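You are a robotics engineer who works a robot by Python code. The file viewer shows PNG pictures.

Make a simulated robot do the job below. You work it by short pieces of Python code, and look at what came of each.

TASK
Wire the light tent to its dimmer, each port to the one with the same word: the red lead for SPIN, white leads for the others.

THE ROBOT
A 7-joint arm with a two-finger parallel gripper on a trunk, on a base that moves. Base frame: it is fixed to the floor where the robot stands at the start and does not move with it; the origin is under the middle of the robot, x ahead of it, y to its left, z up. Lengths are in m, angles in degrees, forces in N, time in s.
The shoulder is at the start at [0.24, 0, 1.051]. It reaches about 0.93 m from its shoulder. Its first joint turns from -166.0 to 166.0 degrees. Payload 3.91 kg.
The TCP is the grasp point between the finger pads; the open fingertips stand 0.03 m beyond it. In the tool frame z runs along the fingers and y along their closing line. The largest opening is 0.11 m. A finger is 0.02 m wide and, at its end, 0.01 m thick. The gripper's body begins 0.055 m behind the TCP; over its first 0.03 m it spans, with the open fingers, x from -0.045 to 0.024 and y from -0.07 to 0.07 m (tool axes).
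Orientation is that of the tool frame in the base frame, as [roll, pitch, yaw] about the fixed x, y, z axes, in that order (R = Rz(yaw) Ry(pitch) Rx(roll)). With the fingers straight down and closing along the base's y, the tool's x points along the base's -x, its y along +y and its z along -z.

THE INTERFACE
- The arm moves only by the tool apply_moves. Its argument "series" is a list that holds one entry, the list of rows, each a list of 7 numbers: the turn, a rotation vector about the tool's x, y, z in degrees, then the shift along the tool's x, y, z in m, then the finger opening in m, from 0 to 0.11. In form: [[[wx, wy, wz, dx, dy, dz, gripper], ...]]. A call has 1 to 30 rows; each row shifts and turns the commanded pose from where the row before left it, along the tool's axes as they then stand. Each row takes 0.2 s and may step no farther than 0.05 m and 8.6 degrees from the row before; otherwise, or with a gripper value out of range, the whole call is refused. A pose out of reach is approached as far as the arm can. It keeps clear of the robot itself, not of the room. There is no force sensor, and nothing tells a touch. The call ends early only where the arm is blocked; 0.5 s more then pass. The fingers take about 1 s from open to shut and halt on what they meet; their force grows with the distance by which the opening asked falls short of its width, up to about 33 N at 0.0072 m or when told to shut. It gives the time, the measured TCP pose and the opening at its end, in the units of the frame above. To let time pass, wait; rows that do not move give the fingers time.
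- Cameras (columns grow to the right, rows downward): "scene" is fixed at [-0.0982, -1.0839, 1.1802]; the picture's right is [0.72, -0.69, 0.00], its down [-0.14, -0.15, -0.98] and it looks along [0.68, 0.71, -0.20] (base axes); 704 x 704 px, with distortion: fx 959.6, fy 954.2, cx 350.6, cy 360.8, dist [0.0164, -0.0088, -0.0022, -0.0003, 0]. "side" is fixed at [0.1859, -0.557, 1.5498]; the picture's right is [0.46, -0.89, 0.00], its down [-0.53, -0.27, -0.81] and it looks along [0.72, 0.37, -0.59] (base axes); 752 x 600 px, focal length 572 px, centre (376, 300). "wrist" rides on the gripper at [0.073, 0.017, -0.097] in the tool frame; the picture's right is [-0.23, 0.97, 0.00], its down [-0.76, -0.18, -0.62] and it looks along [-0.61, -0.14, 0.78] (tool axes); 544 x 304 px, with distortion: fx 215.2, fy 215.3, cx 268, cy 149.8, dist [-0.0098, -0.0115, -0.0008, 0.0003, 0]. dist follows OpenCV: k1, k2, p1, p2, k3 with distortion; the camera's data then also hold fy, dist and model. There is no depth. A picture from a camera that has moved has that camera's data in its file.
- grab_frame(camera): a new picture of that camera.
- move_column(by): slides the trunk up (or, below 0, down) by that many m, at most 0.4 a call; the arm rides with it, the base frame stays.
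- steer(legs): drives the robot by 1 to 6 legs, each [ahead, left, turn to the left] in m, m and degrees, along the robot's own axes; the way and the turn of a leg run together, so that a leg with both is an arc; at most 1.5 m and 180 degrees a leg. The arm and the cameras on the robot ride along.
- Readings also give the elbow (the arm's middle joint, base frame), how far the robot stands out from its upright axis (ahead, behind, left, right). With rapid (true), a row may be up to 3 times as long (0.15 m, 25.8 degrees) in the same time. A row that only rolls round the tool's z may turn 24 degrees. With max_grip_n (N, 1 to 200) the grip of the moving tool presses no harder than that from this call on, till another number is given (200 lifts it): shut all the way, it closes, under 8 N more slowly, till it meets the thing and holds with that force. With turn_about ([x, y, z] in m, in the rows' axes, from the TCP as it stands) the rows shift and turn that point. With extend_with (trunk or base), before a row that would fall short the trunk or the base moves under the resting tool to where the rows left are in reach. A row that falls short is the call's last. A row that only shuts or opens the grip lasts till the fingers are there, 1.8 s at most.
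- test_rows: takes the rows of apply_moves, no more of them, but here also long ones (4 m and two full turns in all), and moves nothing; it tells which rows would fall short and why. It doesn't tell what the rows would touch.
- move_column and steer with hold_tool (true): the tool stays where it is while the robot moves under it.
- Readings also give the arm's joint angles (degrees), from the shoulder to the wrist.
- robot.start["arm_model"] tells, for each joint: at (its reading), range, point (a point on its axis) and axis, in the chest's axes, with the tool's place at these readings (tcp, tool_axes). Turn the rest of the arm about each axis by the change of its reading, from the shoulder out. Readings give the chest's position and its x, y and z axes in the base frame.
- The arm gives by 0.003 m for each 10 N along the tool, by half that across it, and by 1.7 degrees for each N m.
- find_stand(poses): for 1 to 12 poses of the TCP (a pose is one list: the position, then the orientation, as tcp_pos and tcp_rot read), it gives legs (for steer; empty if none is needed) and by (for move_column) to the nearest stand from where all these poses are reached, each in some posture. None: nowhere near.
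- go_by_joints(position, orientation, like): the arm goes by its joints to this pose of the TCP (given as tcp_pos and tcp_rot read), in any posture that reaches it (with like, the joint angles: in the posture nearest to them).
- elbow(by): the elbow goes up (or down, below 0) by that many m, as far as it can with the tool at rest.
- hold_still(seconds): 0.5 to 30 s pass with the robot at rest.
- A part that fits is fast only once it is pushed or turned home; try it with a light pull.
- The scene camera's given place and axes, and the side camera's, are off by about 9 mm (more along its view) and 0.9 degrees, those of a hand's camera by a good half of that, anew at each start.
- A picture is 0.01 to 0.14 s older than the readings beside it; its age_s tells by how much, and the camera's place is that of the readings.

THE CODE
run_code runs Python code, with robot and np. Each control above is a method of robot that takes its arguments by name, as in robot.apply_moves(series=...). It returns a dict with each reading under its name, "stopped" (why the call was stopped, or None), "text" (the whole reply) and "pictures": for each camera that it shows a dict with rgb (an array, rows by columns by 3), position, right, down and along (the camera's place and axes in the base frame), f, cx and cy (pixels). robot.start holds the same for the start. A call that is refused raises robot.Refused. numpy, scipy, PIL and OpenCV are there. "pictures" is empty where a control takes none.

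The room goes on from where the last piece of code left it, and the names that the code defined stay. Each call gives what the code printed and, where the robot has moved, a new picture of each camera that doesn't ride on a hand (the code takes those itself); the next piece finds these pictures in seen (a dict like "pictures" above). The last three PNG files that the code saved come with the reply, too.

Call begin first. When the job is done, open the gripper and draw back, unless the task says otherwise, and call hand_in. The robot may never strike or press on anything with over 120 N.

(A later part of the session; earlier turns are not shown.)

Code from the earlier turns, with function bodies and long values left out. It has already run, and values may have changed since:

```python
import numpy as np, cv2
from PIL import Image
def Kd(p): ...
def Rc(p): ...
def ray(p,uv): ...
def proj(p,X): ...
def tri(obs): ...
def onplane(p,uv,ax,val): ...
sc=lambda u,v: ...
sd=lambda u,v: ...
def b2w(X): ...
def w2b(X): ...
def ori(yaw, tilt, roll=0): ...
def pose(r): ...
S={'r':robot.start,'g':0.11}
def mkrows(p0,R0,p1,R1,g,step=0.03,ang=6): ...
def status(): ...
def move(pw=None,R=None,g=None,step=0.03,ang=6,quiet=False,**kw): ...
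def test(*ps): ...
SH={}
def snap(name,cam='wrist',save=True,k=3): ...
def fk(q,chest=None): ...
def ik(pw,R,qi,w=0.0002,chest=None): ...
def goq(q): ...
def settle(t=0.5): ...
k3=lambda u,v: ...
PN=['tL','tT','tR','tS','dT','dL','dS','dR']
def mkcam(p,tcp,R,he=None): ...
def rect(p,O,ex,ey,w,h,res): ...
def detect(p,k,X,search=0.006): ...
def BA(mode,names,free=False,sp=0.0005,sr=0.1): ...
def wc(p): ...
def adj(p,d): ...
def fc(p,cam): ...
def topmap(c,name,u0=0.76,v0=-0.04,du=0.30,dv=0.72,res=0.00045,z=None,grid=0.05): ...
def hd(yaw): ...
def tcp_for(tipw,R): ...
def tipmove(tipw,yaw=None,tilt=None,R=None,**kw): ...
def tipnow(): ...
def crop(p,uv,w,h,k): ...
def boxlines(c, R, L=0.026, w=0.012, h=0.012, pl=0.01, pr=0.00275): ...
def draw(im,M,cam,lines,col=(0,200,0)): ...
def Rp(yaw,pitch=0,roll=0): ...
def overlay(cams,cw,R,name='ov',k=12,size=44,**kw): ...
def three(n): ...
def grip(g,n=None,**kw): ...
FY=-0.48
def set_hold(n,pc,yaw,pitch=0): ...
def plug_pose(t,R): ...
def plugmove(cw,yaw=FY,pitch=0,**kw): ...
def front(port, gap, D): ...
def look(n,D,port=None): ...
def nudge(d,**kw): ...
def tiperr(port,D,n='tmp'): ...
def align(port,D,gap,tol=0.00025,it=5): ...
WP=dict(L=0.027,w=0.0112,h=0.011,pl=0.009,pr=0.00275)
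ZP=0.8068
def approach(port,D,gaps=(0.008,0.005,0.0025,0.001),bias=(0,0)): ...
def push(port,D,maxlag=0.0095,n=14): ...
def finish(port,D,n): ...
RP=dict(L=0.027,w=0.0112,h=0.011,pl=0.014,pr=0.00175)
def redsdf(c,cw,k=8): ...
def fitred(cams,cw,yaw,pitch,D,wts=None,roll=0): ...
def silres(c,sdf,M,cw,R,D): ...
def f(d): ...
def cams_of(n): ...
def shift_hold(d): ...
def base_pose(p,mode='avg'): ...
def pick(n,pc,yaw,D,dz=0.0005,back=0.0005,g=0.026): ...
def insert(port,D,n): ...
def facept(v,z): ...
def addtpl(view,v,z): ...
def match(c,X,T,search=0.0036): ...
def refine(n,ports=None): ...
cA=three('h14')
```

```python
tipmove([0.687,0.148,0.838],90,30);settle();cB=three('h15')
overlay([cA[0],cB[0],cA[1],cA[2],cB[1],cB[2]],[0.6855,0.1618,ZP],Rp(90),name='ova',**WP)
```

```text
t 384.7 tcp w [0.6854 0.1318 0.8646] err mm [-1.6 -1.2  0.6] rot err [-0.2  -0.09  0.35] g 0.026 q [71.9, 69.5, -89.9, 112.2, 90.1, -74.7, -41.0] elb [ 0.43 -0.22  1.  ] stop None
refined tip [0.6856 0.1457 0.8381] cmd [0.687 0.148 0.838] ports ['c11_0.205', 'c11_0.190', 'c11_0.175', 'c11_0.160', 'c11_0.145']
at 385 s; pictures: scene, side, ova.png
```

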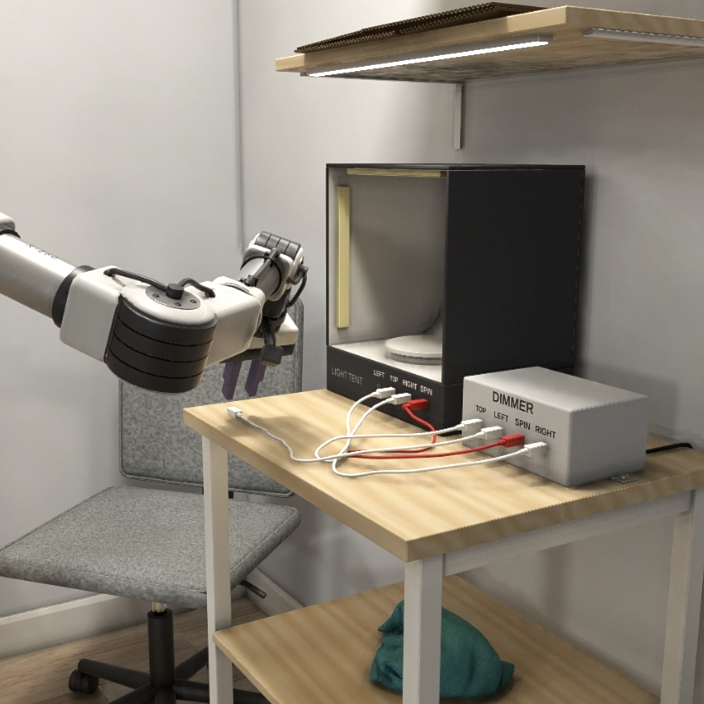

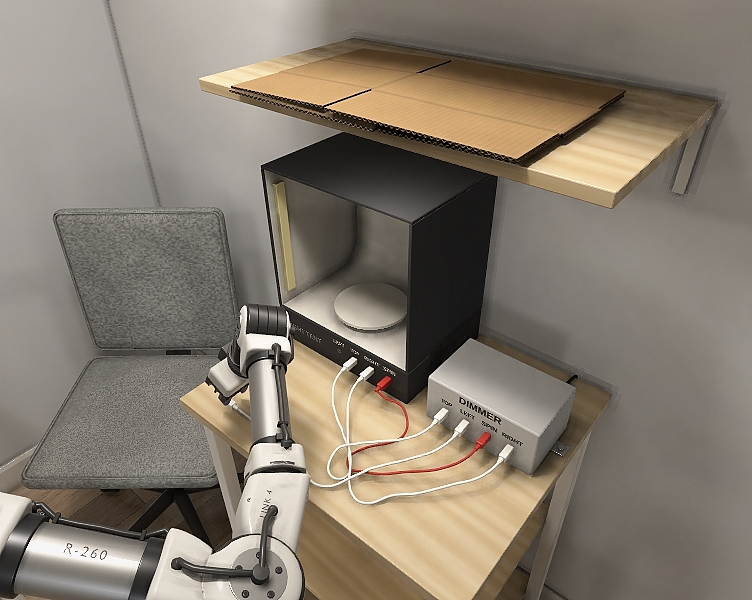

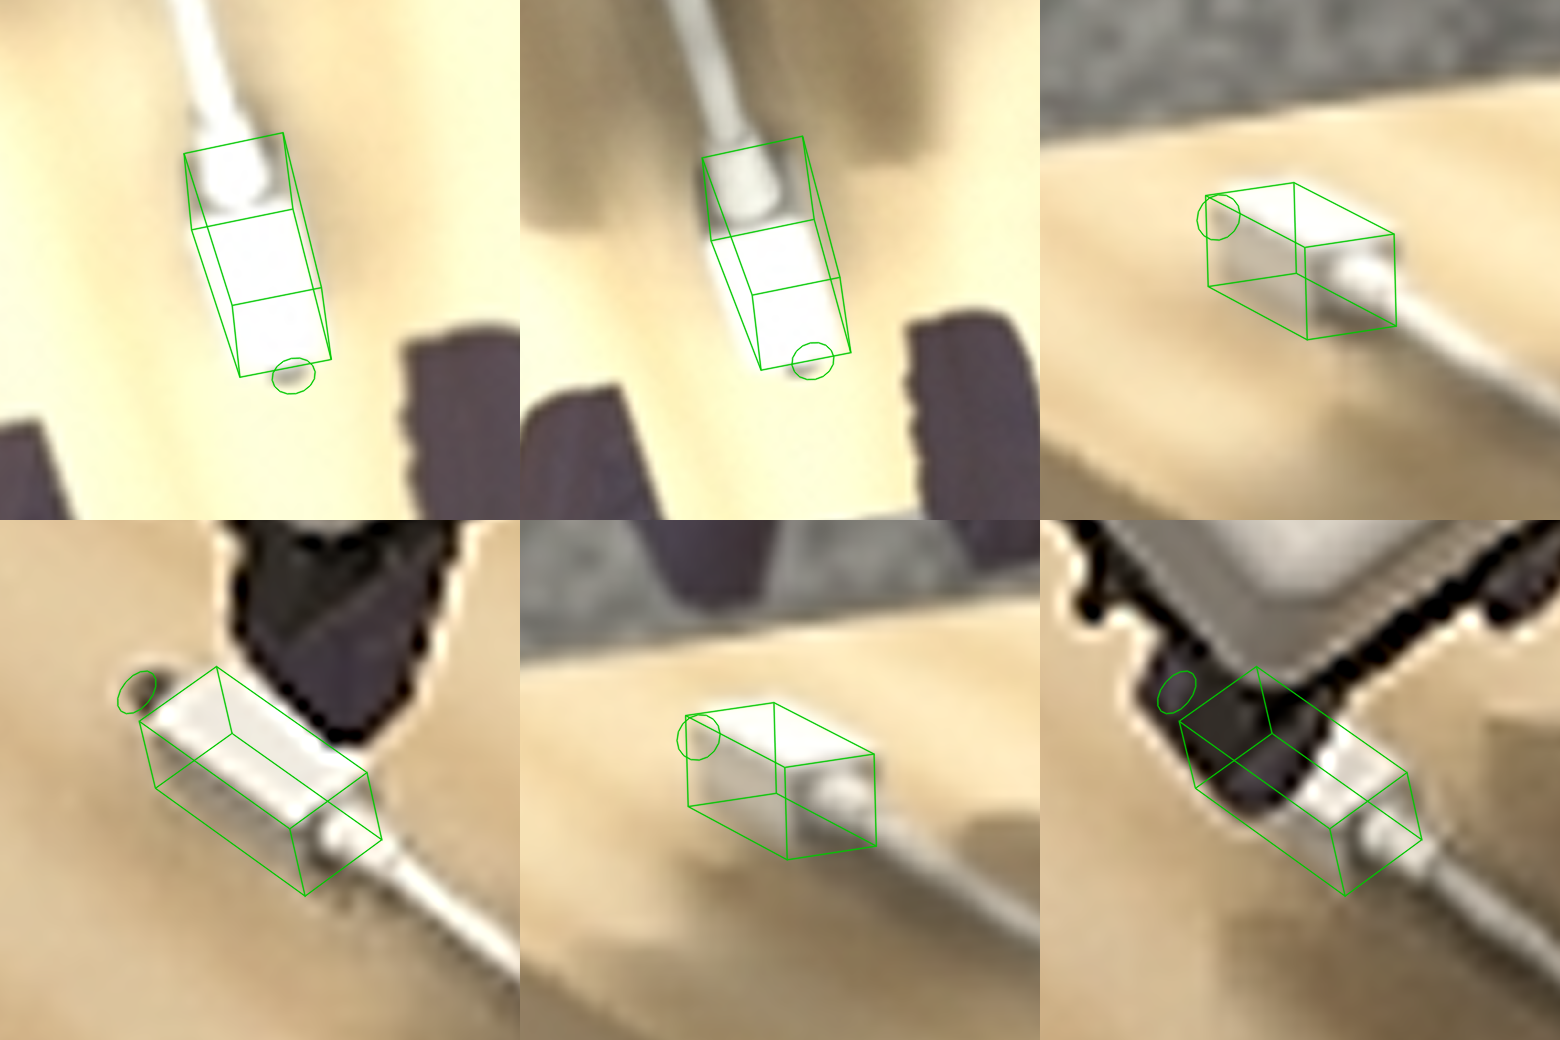

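```python
pc=np.array([0.6865,0.1622,ZP]);yaw=88.5
pick('g9',pc,yaw,WP)
plugmove([0.69,0.158,0.825],85,0,step=0.008,quiet=True)
plugmove([0.745,0.135,0.848],50,0,step=0.012,quiet=True)
plugmove([0.80,0.095,0.85],10,0,step=0.012,quiet=True)
plugmove(front('tL',0.019,WP),step=0.01);settle()
cs=look('m6',WP,'tL');snap('w')
```

```text
offset [-0.1654 -3.2985  0.3182] ['c11_0.205', 'c11_0.190', 'c11_0.175', 'c11_0.160', 'c11_0.145']
offset [-1.734  -3.0785  0.3501] ['c11_0.205', 'c11_0.190', 'c11_0.175', 'c11_0.160']
t 390.8 tcp w [0.6861 0.1482 0.8325] err mm [-1.3 -1.6 -0.4] rot err [-0.3  -0.08  0.45] g 0.0109 q [70.6, 66.8, -92.7, 111.3, 85.6, -72.2, -39.1] elb [ 0.44 -0.22  0.99] stop None
refined tip [0.6874 0.1624 0.8072] cmd [0.6878 0.1648 0.807 ] ports ['c11_0.205', 'c11_0.190', 'c11_0.175', 'c11_0.160']
plug centre in tool [0.0004 0.0009 0.0302]
t 396.6 tcp w [0.8254 0.0752 0.8678] err mm [-0.7 -1.   1. ] rot err [ 0.09 -0.14  0.53] g 0.011 q [61.7, 67.2, -84.7, 104.6, 45.8, -81.5, 51.2] elb [ 0.48 -0.18  0.99] stop None
refined tip [0.8395 0.0739 0.8418] cmd [0.841  0.0761 0.8408] ports ['c12_0.005', 'c12_-0.01', 'c11_-0.03', 'c11_-0.05', 'c11_0.205', 'c11_0.190', 'c11_0.175', 'c11_0.160', 'c11_0.145', 'c13_-0.19', 'c13_-0.21', 'c12_-0.15', 'c12_-0.16', 'c13_-0.20']
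pin tip - port (mm) [-20.53  -1.88   1.03] axis [1.     0.0009 0.0015]
at 397 s; pictures: scene, side, ov_grip.png, ov.png, w.png
```

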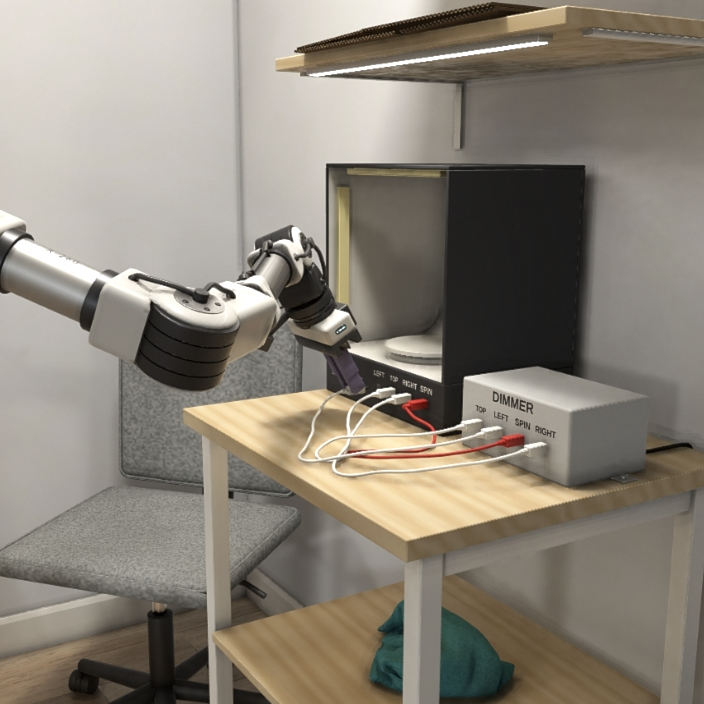

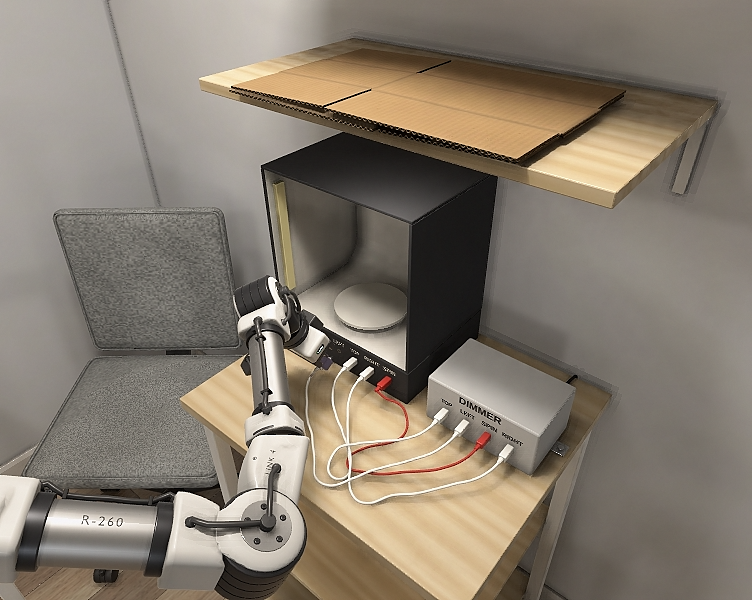

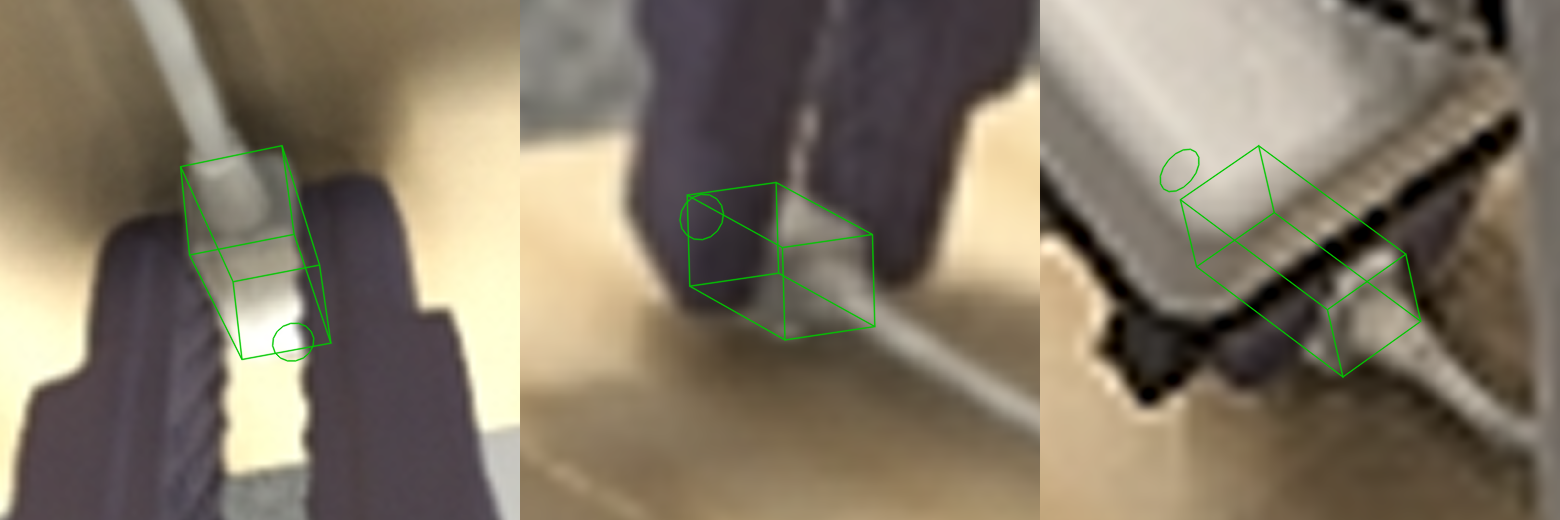

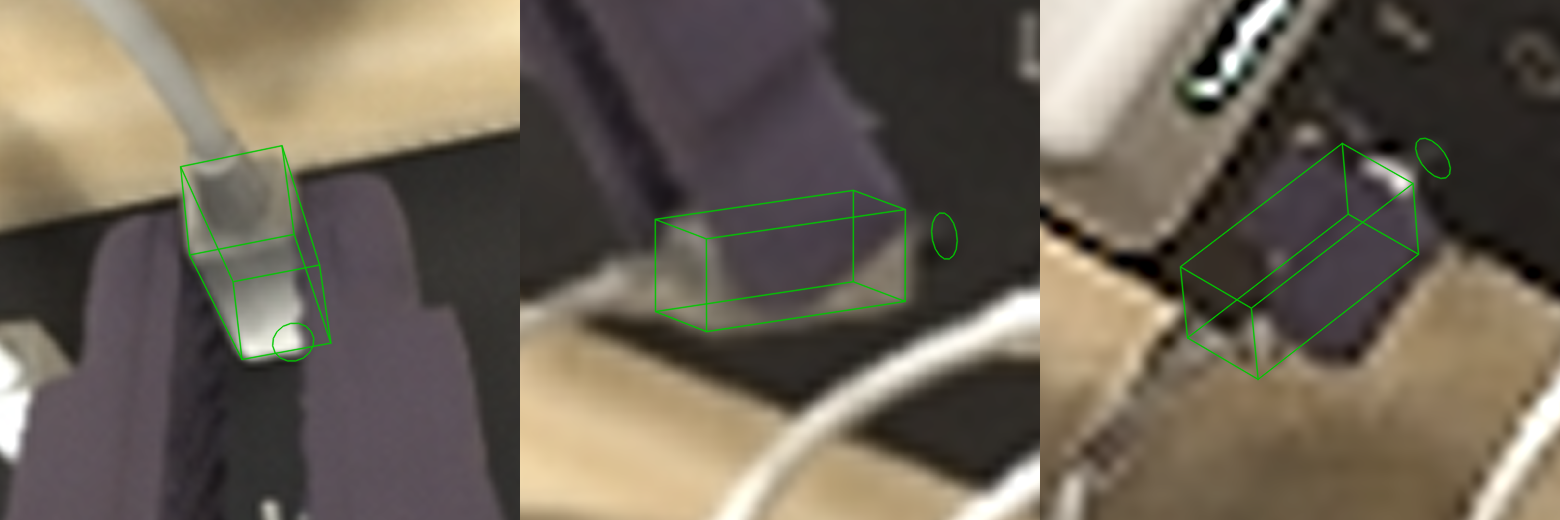

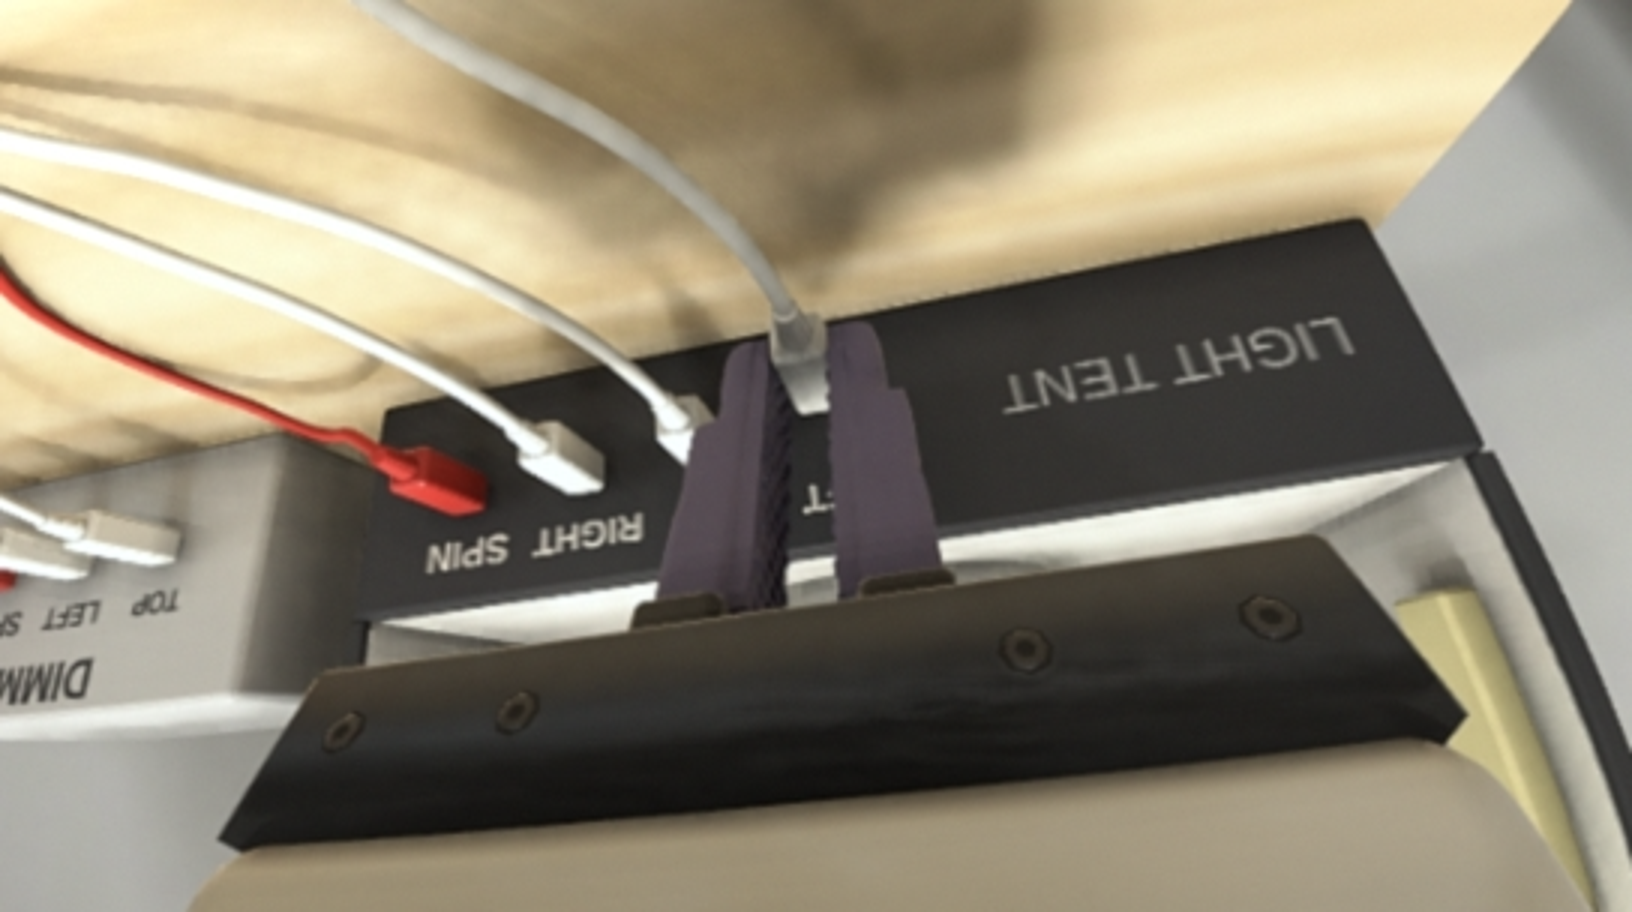

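```python
FREE=[];shift_hold([0.0008,0,0])
e=insert('tL',WP,'i14')
```

```text
t 397.5 tcp w [0.8285 0.0753 0.8666] err mm [-1.8 -0.9 -0.2] rot err [0.   0.06 0.58] g 0.011 q [61.3, 67.3, -84.6, 103.9, 45.9, -81.2, 50.8] elb [ 0.48 -0.18  0.99] stop None
  tip-port mm [-16.13  -1.65   0.95] axis [1.    0.001 0.001] n 14
  tip-port mm [-9.92 -0.44 -0.53] axis [1.    0.001 0.   ] n 12
  tip-port mm [-5.14  0.52  0.39] axis [1.    0.001 0.001] n 12
  tip-port mm [-3.46 -0.64  0.08] axis [1.    0.001 0.001] n 11
  tip-port mm [-1.46 -0.19  0.36] axis [1.    0.001 0.001] n 11
  tip-port mm [-1.46 -0.19  0.36] axis [1.    0.001 0.001] n 11
  tip-port mm [ 0.34 -0.17  0.54] axis [ 1.    -0.    -0.002] n 12
  tip-port mm [ 2.01 -0.24  0.53] axis [ 1.     0.001 -0.003] n 10
  tip-port mm [ 3.46 -0.19  0.52] axis [ 1.    -0.001 -0.004] n 10
  tip-port mm [ 4.45 -0.16  0.54] axis [ 1.    -0.001 -0.012] n 12
  tip-port mm [ 8.   -0.15  0.47] axis [ 1.    -0.006 -0.008] n 12
  tip-port mm [ 8.59 -0.17  0.45] axis [ 1.    -0.006 -0.012] n 12
  tip-port mm [ 8.61 -0.14  0.43] axis [ 1.    -0.007 -0.018] n 12
  tip-port mm [ 8.61 -0.11  0.39] axis [ 1.    -0.007 -0.022] n 12
depth 0.008614560865570242 lag 0.009929841027661776
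t 413.3 tcp w [0.8529 0.0777 0.8687] err mm [-11.9  -0.    2.5] rot err [-0.08  1.26  0.23] g 0.0109 q [57.3, 68.7, -83.0, 97.0, 48.1, -80.2, 48.9] elb [ 0.5  -0.17  1.  ] stop None
refined tip [0.8678 0.0758 0.8417] cmd [0.8796 0.0776 0.8402] ports ['c12_0.030', 'c12_0.005', 'c12_-0.01', 'c11_-0.03', 'c11_-0.05', 'c11_0.205', 'c11_0.190', 'c11_0.175', 'c11_0.160', 'c11_0.145', 'c12_-0.15', 'c12_-0.16']
pin tip - port (mm) [ 8.61 -0.11  0.39] axis [ 0.9997 -0.0066 -0.0221]
at 413 s; pictures: scene, side, ov.png, w.png
```

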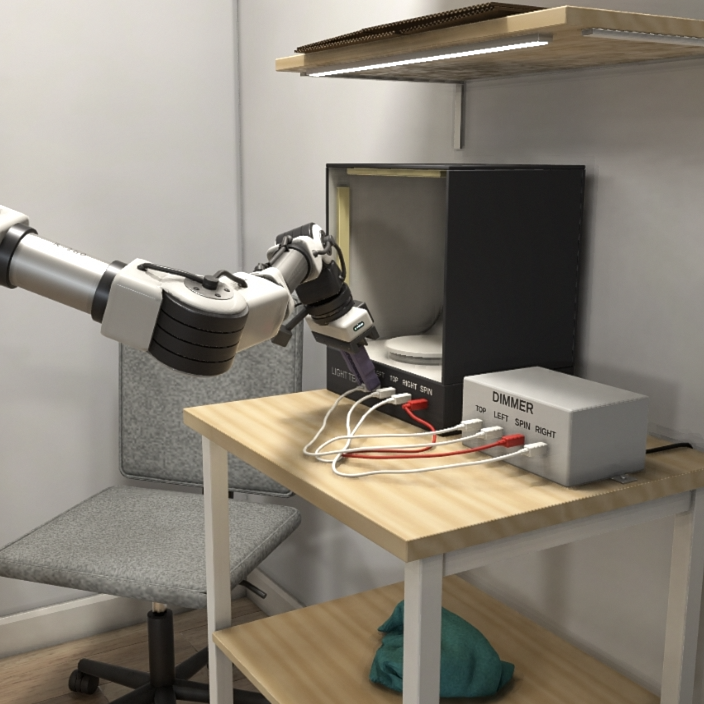

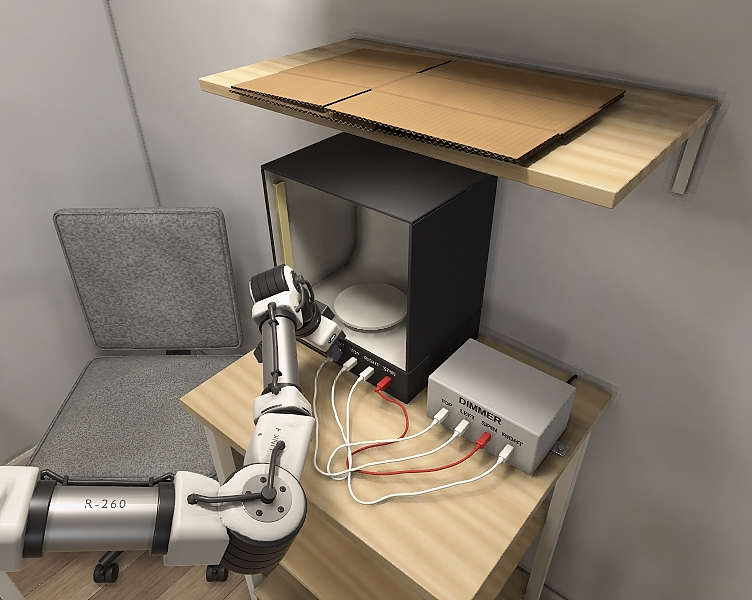

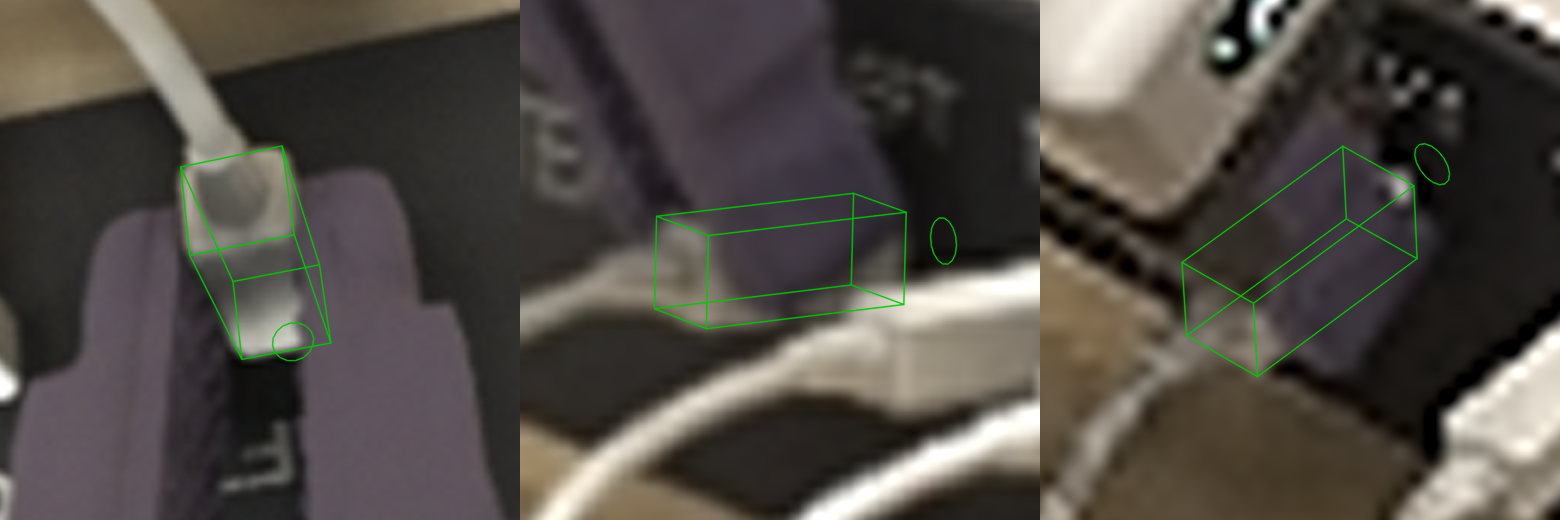

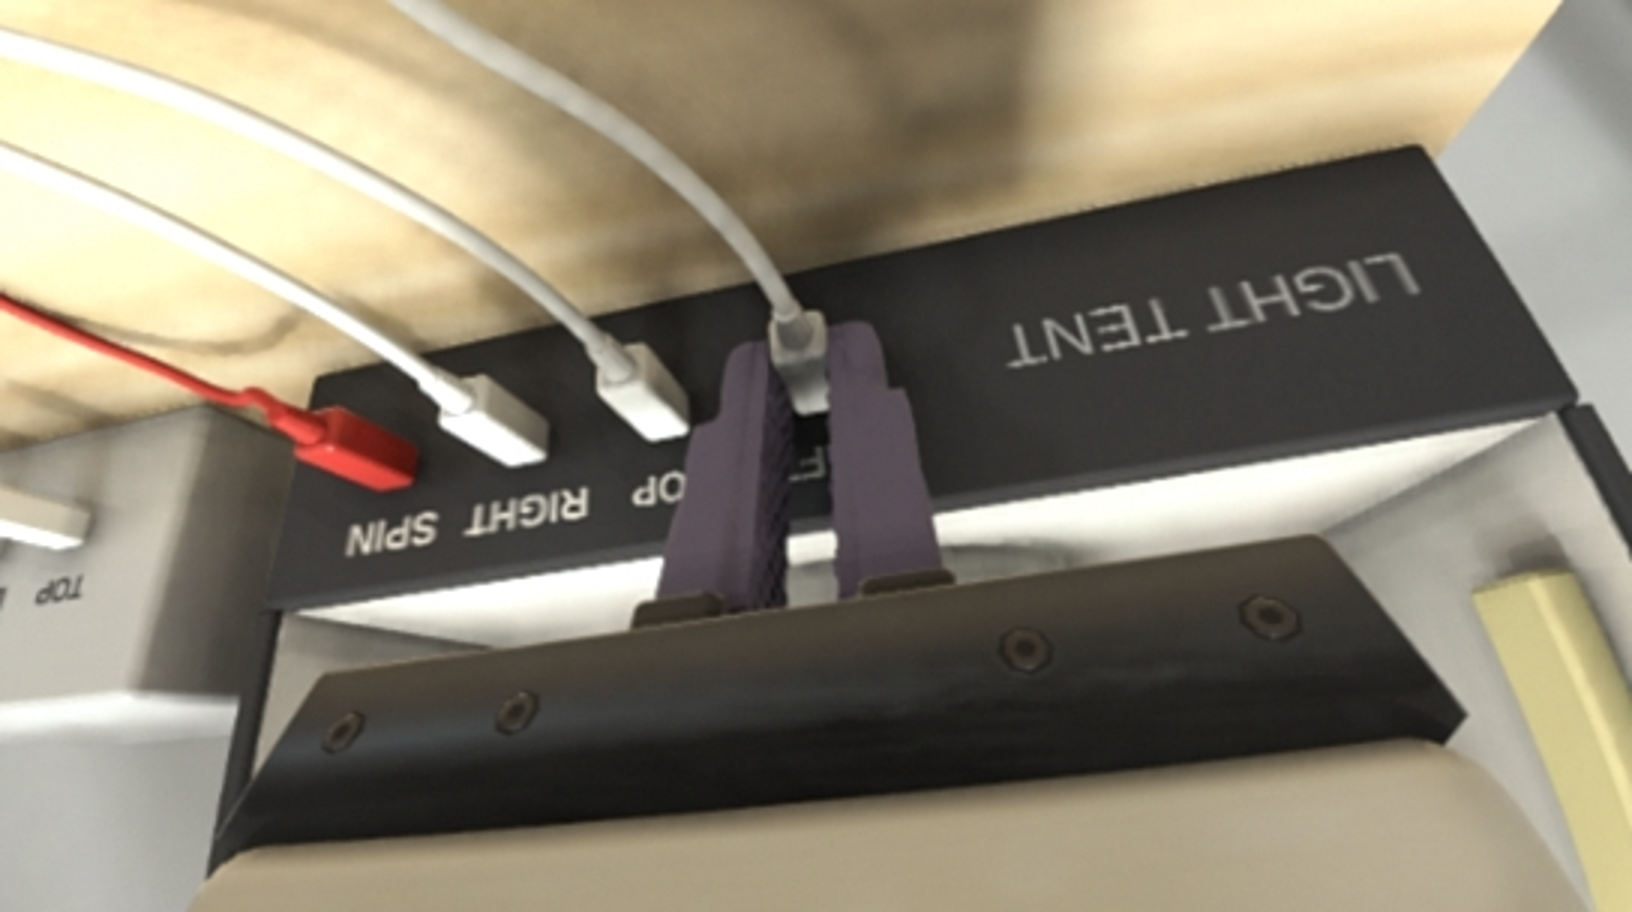

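```python
finish('tL',WP,'r8')
tipmove([0.76,0.03,0.92],0,20,quiet=True)
tipmove([0.75,-0.03,0.92],-80,10,quiet=True)
tipmove([0.785,-0.04,0.90],-85,10,g=0.05);settle();snap('v1',save=False)
tipmove([0.785,-0.25,0.90],-85,10);settle();snap('v2',save=False)
ims=[]
for n,ks in (('v1',PN[:4]),('v2',PN[4:])):
    c=refine(n)[0];row=[]
    for k in ks:
        D=RP if k[1]=='S' else WP;cw=front(k,-D['pl'],D);s=c['f']*0.05/((w2b(cw)-c['position'])@c['along'])
        im,M=crop(c,proj(c,w2b(cw))[0],s,s,400/s);im=np.ascontiguousarray(cv2.resize(im,(400,400)));draw(im,M,c,boxlines(w2b(cw),Rp(FY),**D)[:-1]);cv2.putText(im,k,(5,22),0,0.8,(0,0,255),2);row.append(im)
    ims.append(np.hstack(row))
Image.fromarray(np.vstack(ims)).save('check.png')
Image.fromarray(np.vstack([SH['v1']['rgb'],SH['v2']['rgb']])).resize((1360,1520),Image.BICUBIC).save('vv.png')
```

```text
pull:
  tip-port mm [ 8.59 -0.11  0.52] axis [ 1.    -0.005  0.006] n 12
t 415.1 tcp w [0.8531 0.0763 0.8677] err mm [ 0.2 -1.5  1.5] rot err [-0.   -0.34  0.18] g 0.0109 q [58.3, 68.0, -83.4, 98.7, 46.1, -79.5, 49.6] elb [ 0.49 -0.17  1.  ] stop None
reseat:
  tip-port mm [ 8.61 -0.09  0.38] axis [ 1.    -0.008 -0.022] n 12
  tip-port mm [ 8.64 -0.05  0.46] axis [ 1.    -0.005 -0.007] n 12
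t 419.6 tcp w [0.8558 0.0765 0.8684] err mm [-1.1 -1.2  2.2] rot err [-0.26 -0.14  0.23] g 0.0226 q [57.8, 68.3, -83.7, 97.9, 46.2, -79.2, 49.5] elb [ 0.49 -0.17  1.  ] stop None
refined tip [0.8509 0.076  0.8764] cmd [0.8537 0.0776 0.8752] ports ['c12_0.069', 'c12_0.030', 'c12_0.005', 'c12_-0.01', 'c11_-0.03', 'c11_-0.05', 'c11_0.205', 'c11_0.190', 'c11_0.175', 'c11_0.160', 'c11_0.145', 'c13_-0.19', 'c13_-0.21', 'c12_-0.15', 'c12_-0.16', 'c13_-0.20']
t 427.0 tcp w [ 0.783  -0.0366  0.9314] err mm [-1.6 -1.8  1.9] rot err [-0.21  0.08  0.28] g 0.0498 q [63.2, 89.3, -88.2, 93.0, 81.1, -97.8, 125.5] elb [ 0.49 -0.21  1.12] stop None
t 429.4 tcp w [ 0.784  -0.2466  0.9296] err mm [-0.5 -1.8  0.1] rot err [-0.09 -0.11  0.22] g 0.0498 q [76.0, 89.3, -88.0, 77.8, 78.8, -93.1, 97.7] elb [ 0.42 -0.26  1.12] stop None
at 430 s; pictures: scene, side, ov.png, check.png, vv.png
```

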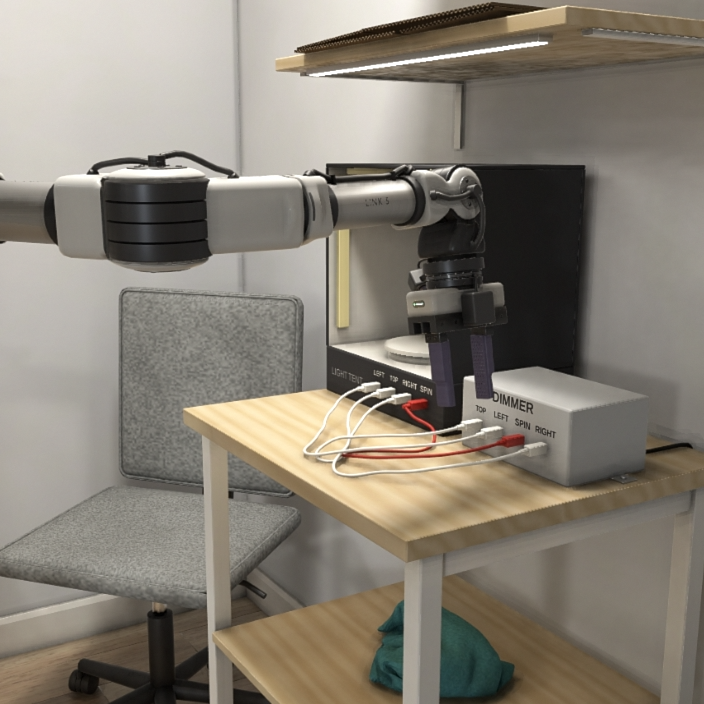

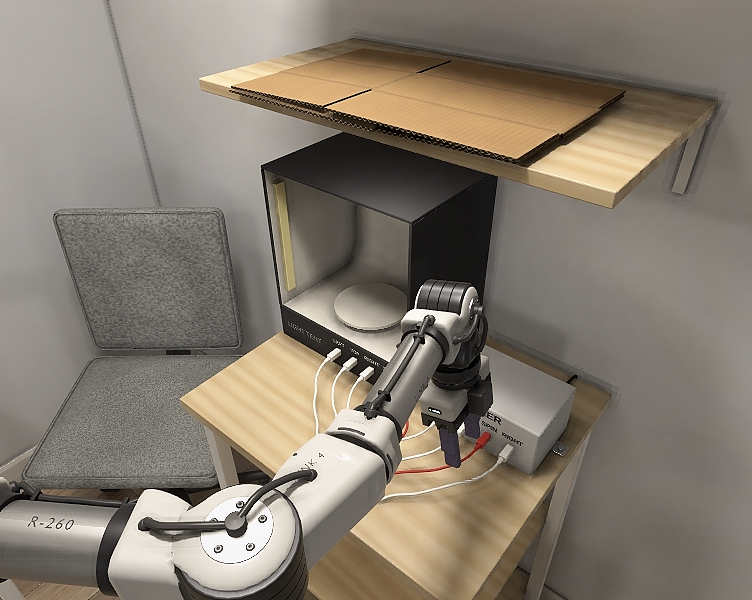

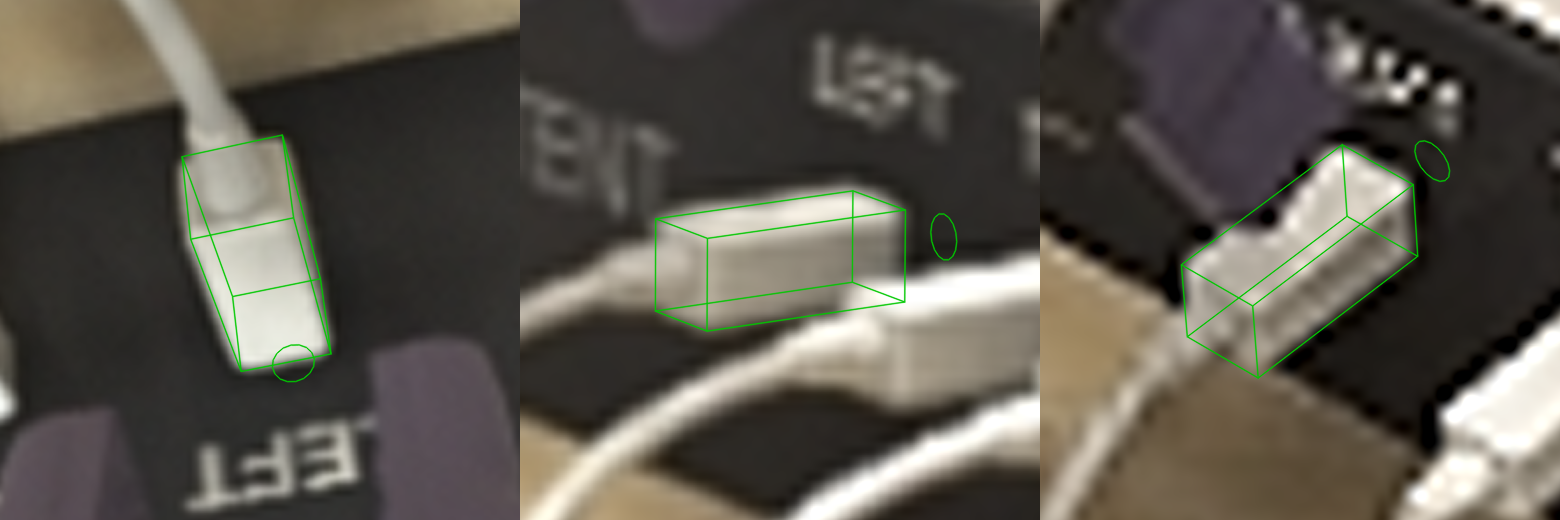

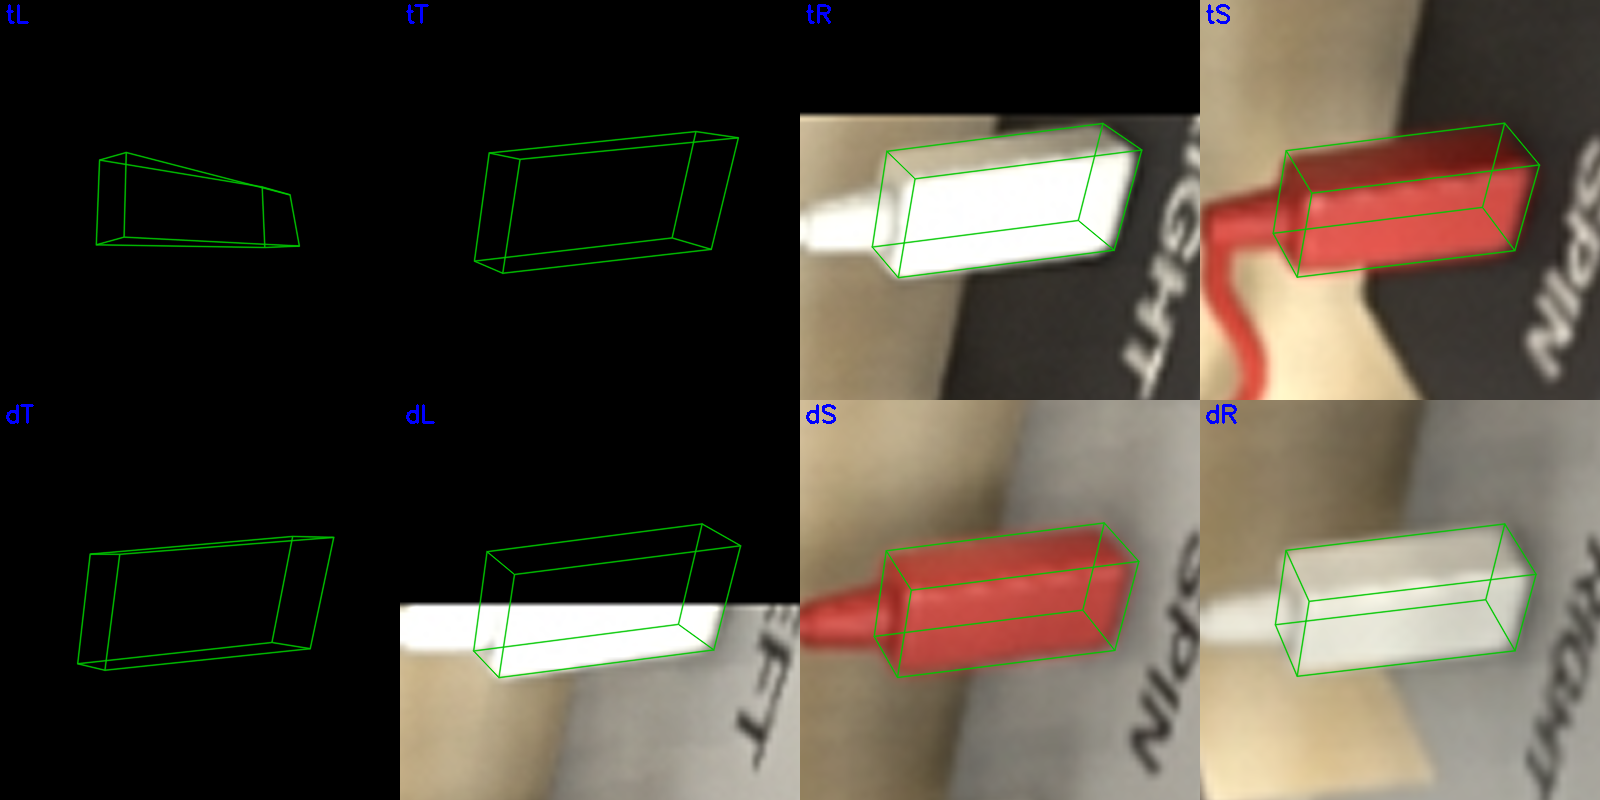

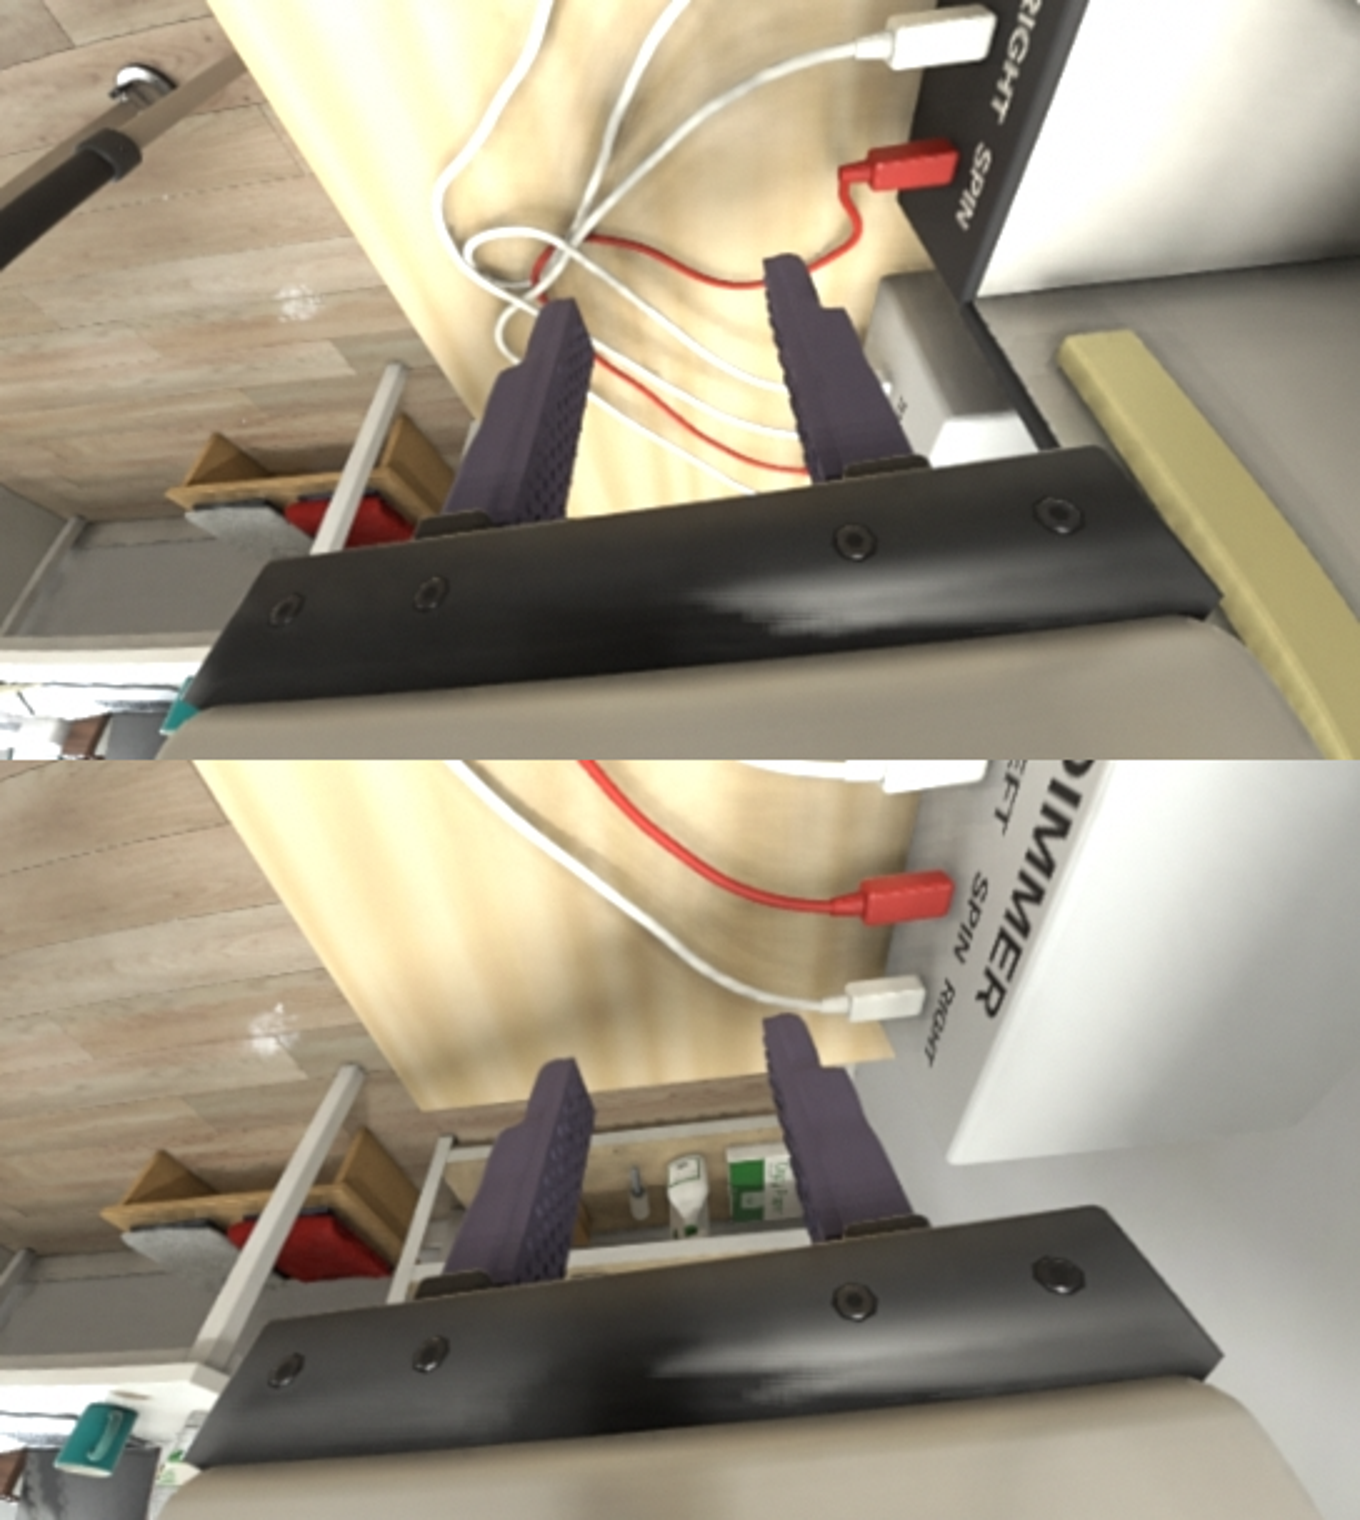

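```python
tipmove([0.785,-0.17,0.90],-85,10);settle();snap('v3',save=False)
tipmove([0.785,0.07,0.90],-85,10);settle();snap('v4',save=False)
row=[]
for n,k in (('v4','tL'),('v4','tT'),('v3','dT'),('v3','dL')):
    c=refine(n)[0];D=WP;cw=front(k,-D['pl'],D);s=c['f']*0.05/((w2b(cw)-c['position'])@c['along'])
    im,M=crop(c,proj(c,w2b(cw))[0],s,s,400/s);im=np.ascontiguousarray(cv2.resize(im,(400,400)));draw(im,M,c,boxlines(w2b(cw),Rp(FY),**D)[:-1]);cv2.putText(im,k,(5,22),0,0.8,(0,0,255),2);row.append(im)
Image.fromarray(np.hstack(row)).save('check.png')
tipmove([0.72,0.03,0.95],-60,10,quiet=True)
tipmove([0.68,-0.05,0.99],0,10,g=0.11);settle();snap('top')
tipmove([0.58,0.10,1.05],0,20);settle(3);status()
p=snap('fin','side',save=False);Image.fromarray(p['rgb']).crop((250,300,600,540)).resize((1400,960),Image.LANCZOS).save('fin.png')
```

```text
t 430.9 tcp w [ 0.784  -0.1645  0.9313] err mm [-0.6  0.3  1.8] rot err [-0.39 -0.13  0.32] g 0.0498 q [72.9, 89.9, -88.6, 86.4, 80.0, -94.8, 109.3] elb [ 0.44 -0.25  1.12] stop None
t 433.4 tcp w [0.7827 0.0752 0.9303] err mm [-1.8 -0.   0.8] rot err [-0.41  0.06  0.28] g 0.0498 q [51.2, 89.1, -88.4, 92.6, 82.1, -99.3, 137.0] elb [ 0.54 -0.16  1.12] stop None
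t 437.8 tcp w [ 0.673  -0.052   1.0205] err mm [-1.8 -2.   1. ] rot err [ 0.1  -0.4   0.32] g 0.1099 q [85.4, 91.9, -77.0, 119.7, 90.8, -93.1, 45.6] elb [ 0.37 -0.29  1.15] stop None
t 440.0 tcp w [0.566  0.098  1.0772] err mm [-3.8 -2.  -1. ] rot err [-0.09 -0.1   0.27] g 0.1099 q [75.5, 101.3, -64.1, 142.3, 97.5, -93.2, 80.8] elb [ 0.42 -0.25  1.21] stop None
t 443.0 tcp w [0.5662 0.0978 1.0768] err mm [-3.5 -2.2 -1.4] rot err [ 0.09 -0.1   0.33] g 0.1099 q [75.5, 101.2, -64.1, 142.2, 97.5, -93.2, 80.7] elb [ 0.42 -0.25  1.22] stop None
at 443 s; pictures: scene, side, check.png, top.png, fin.png
```

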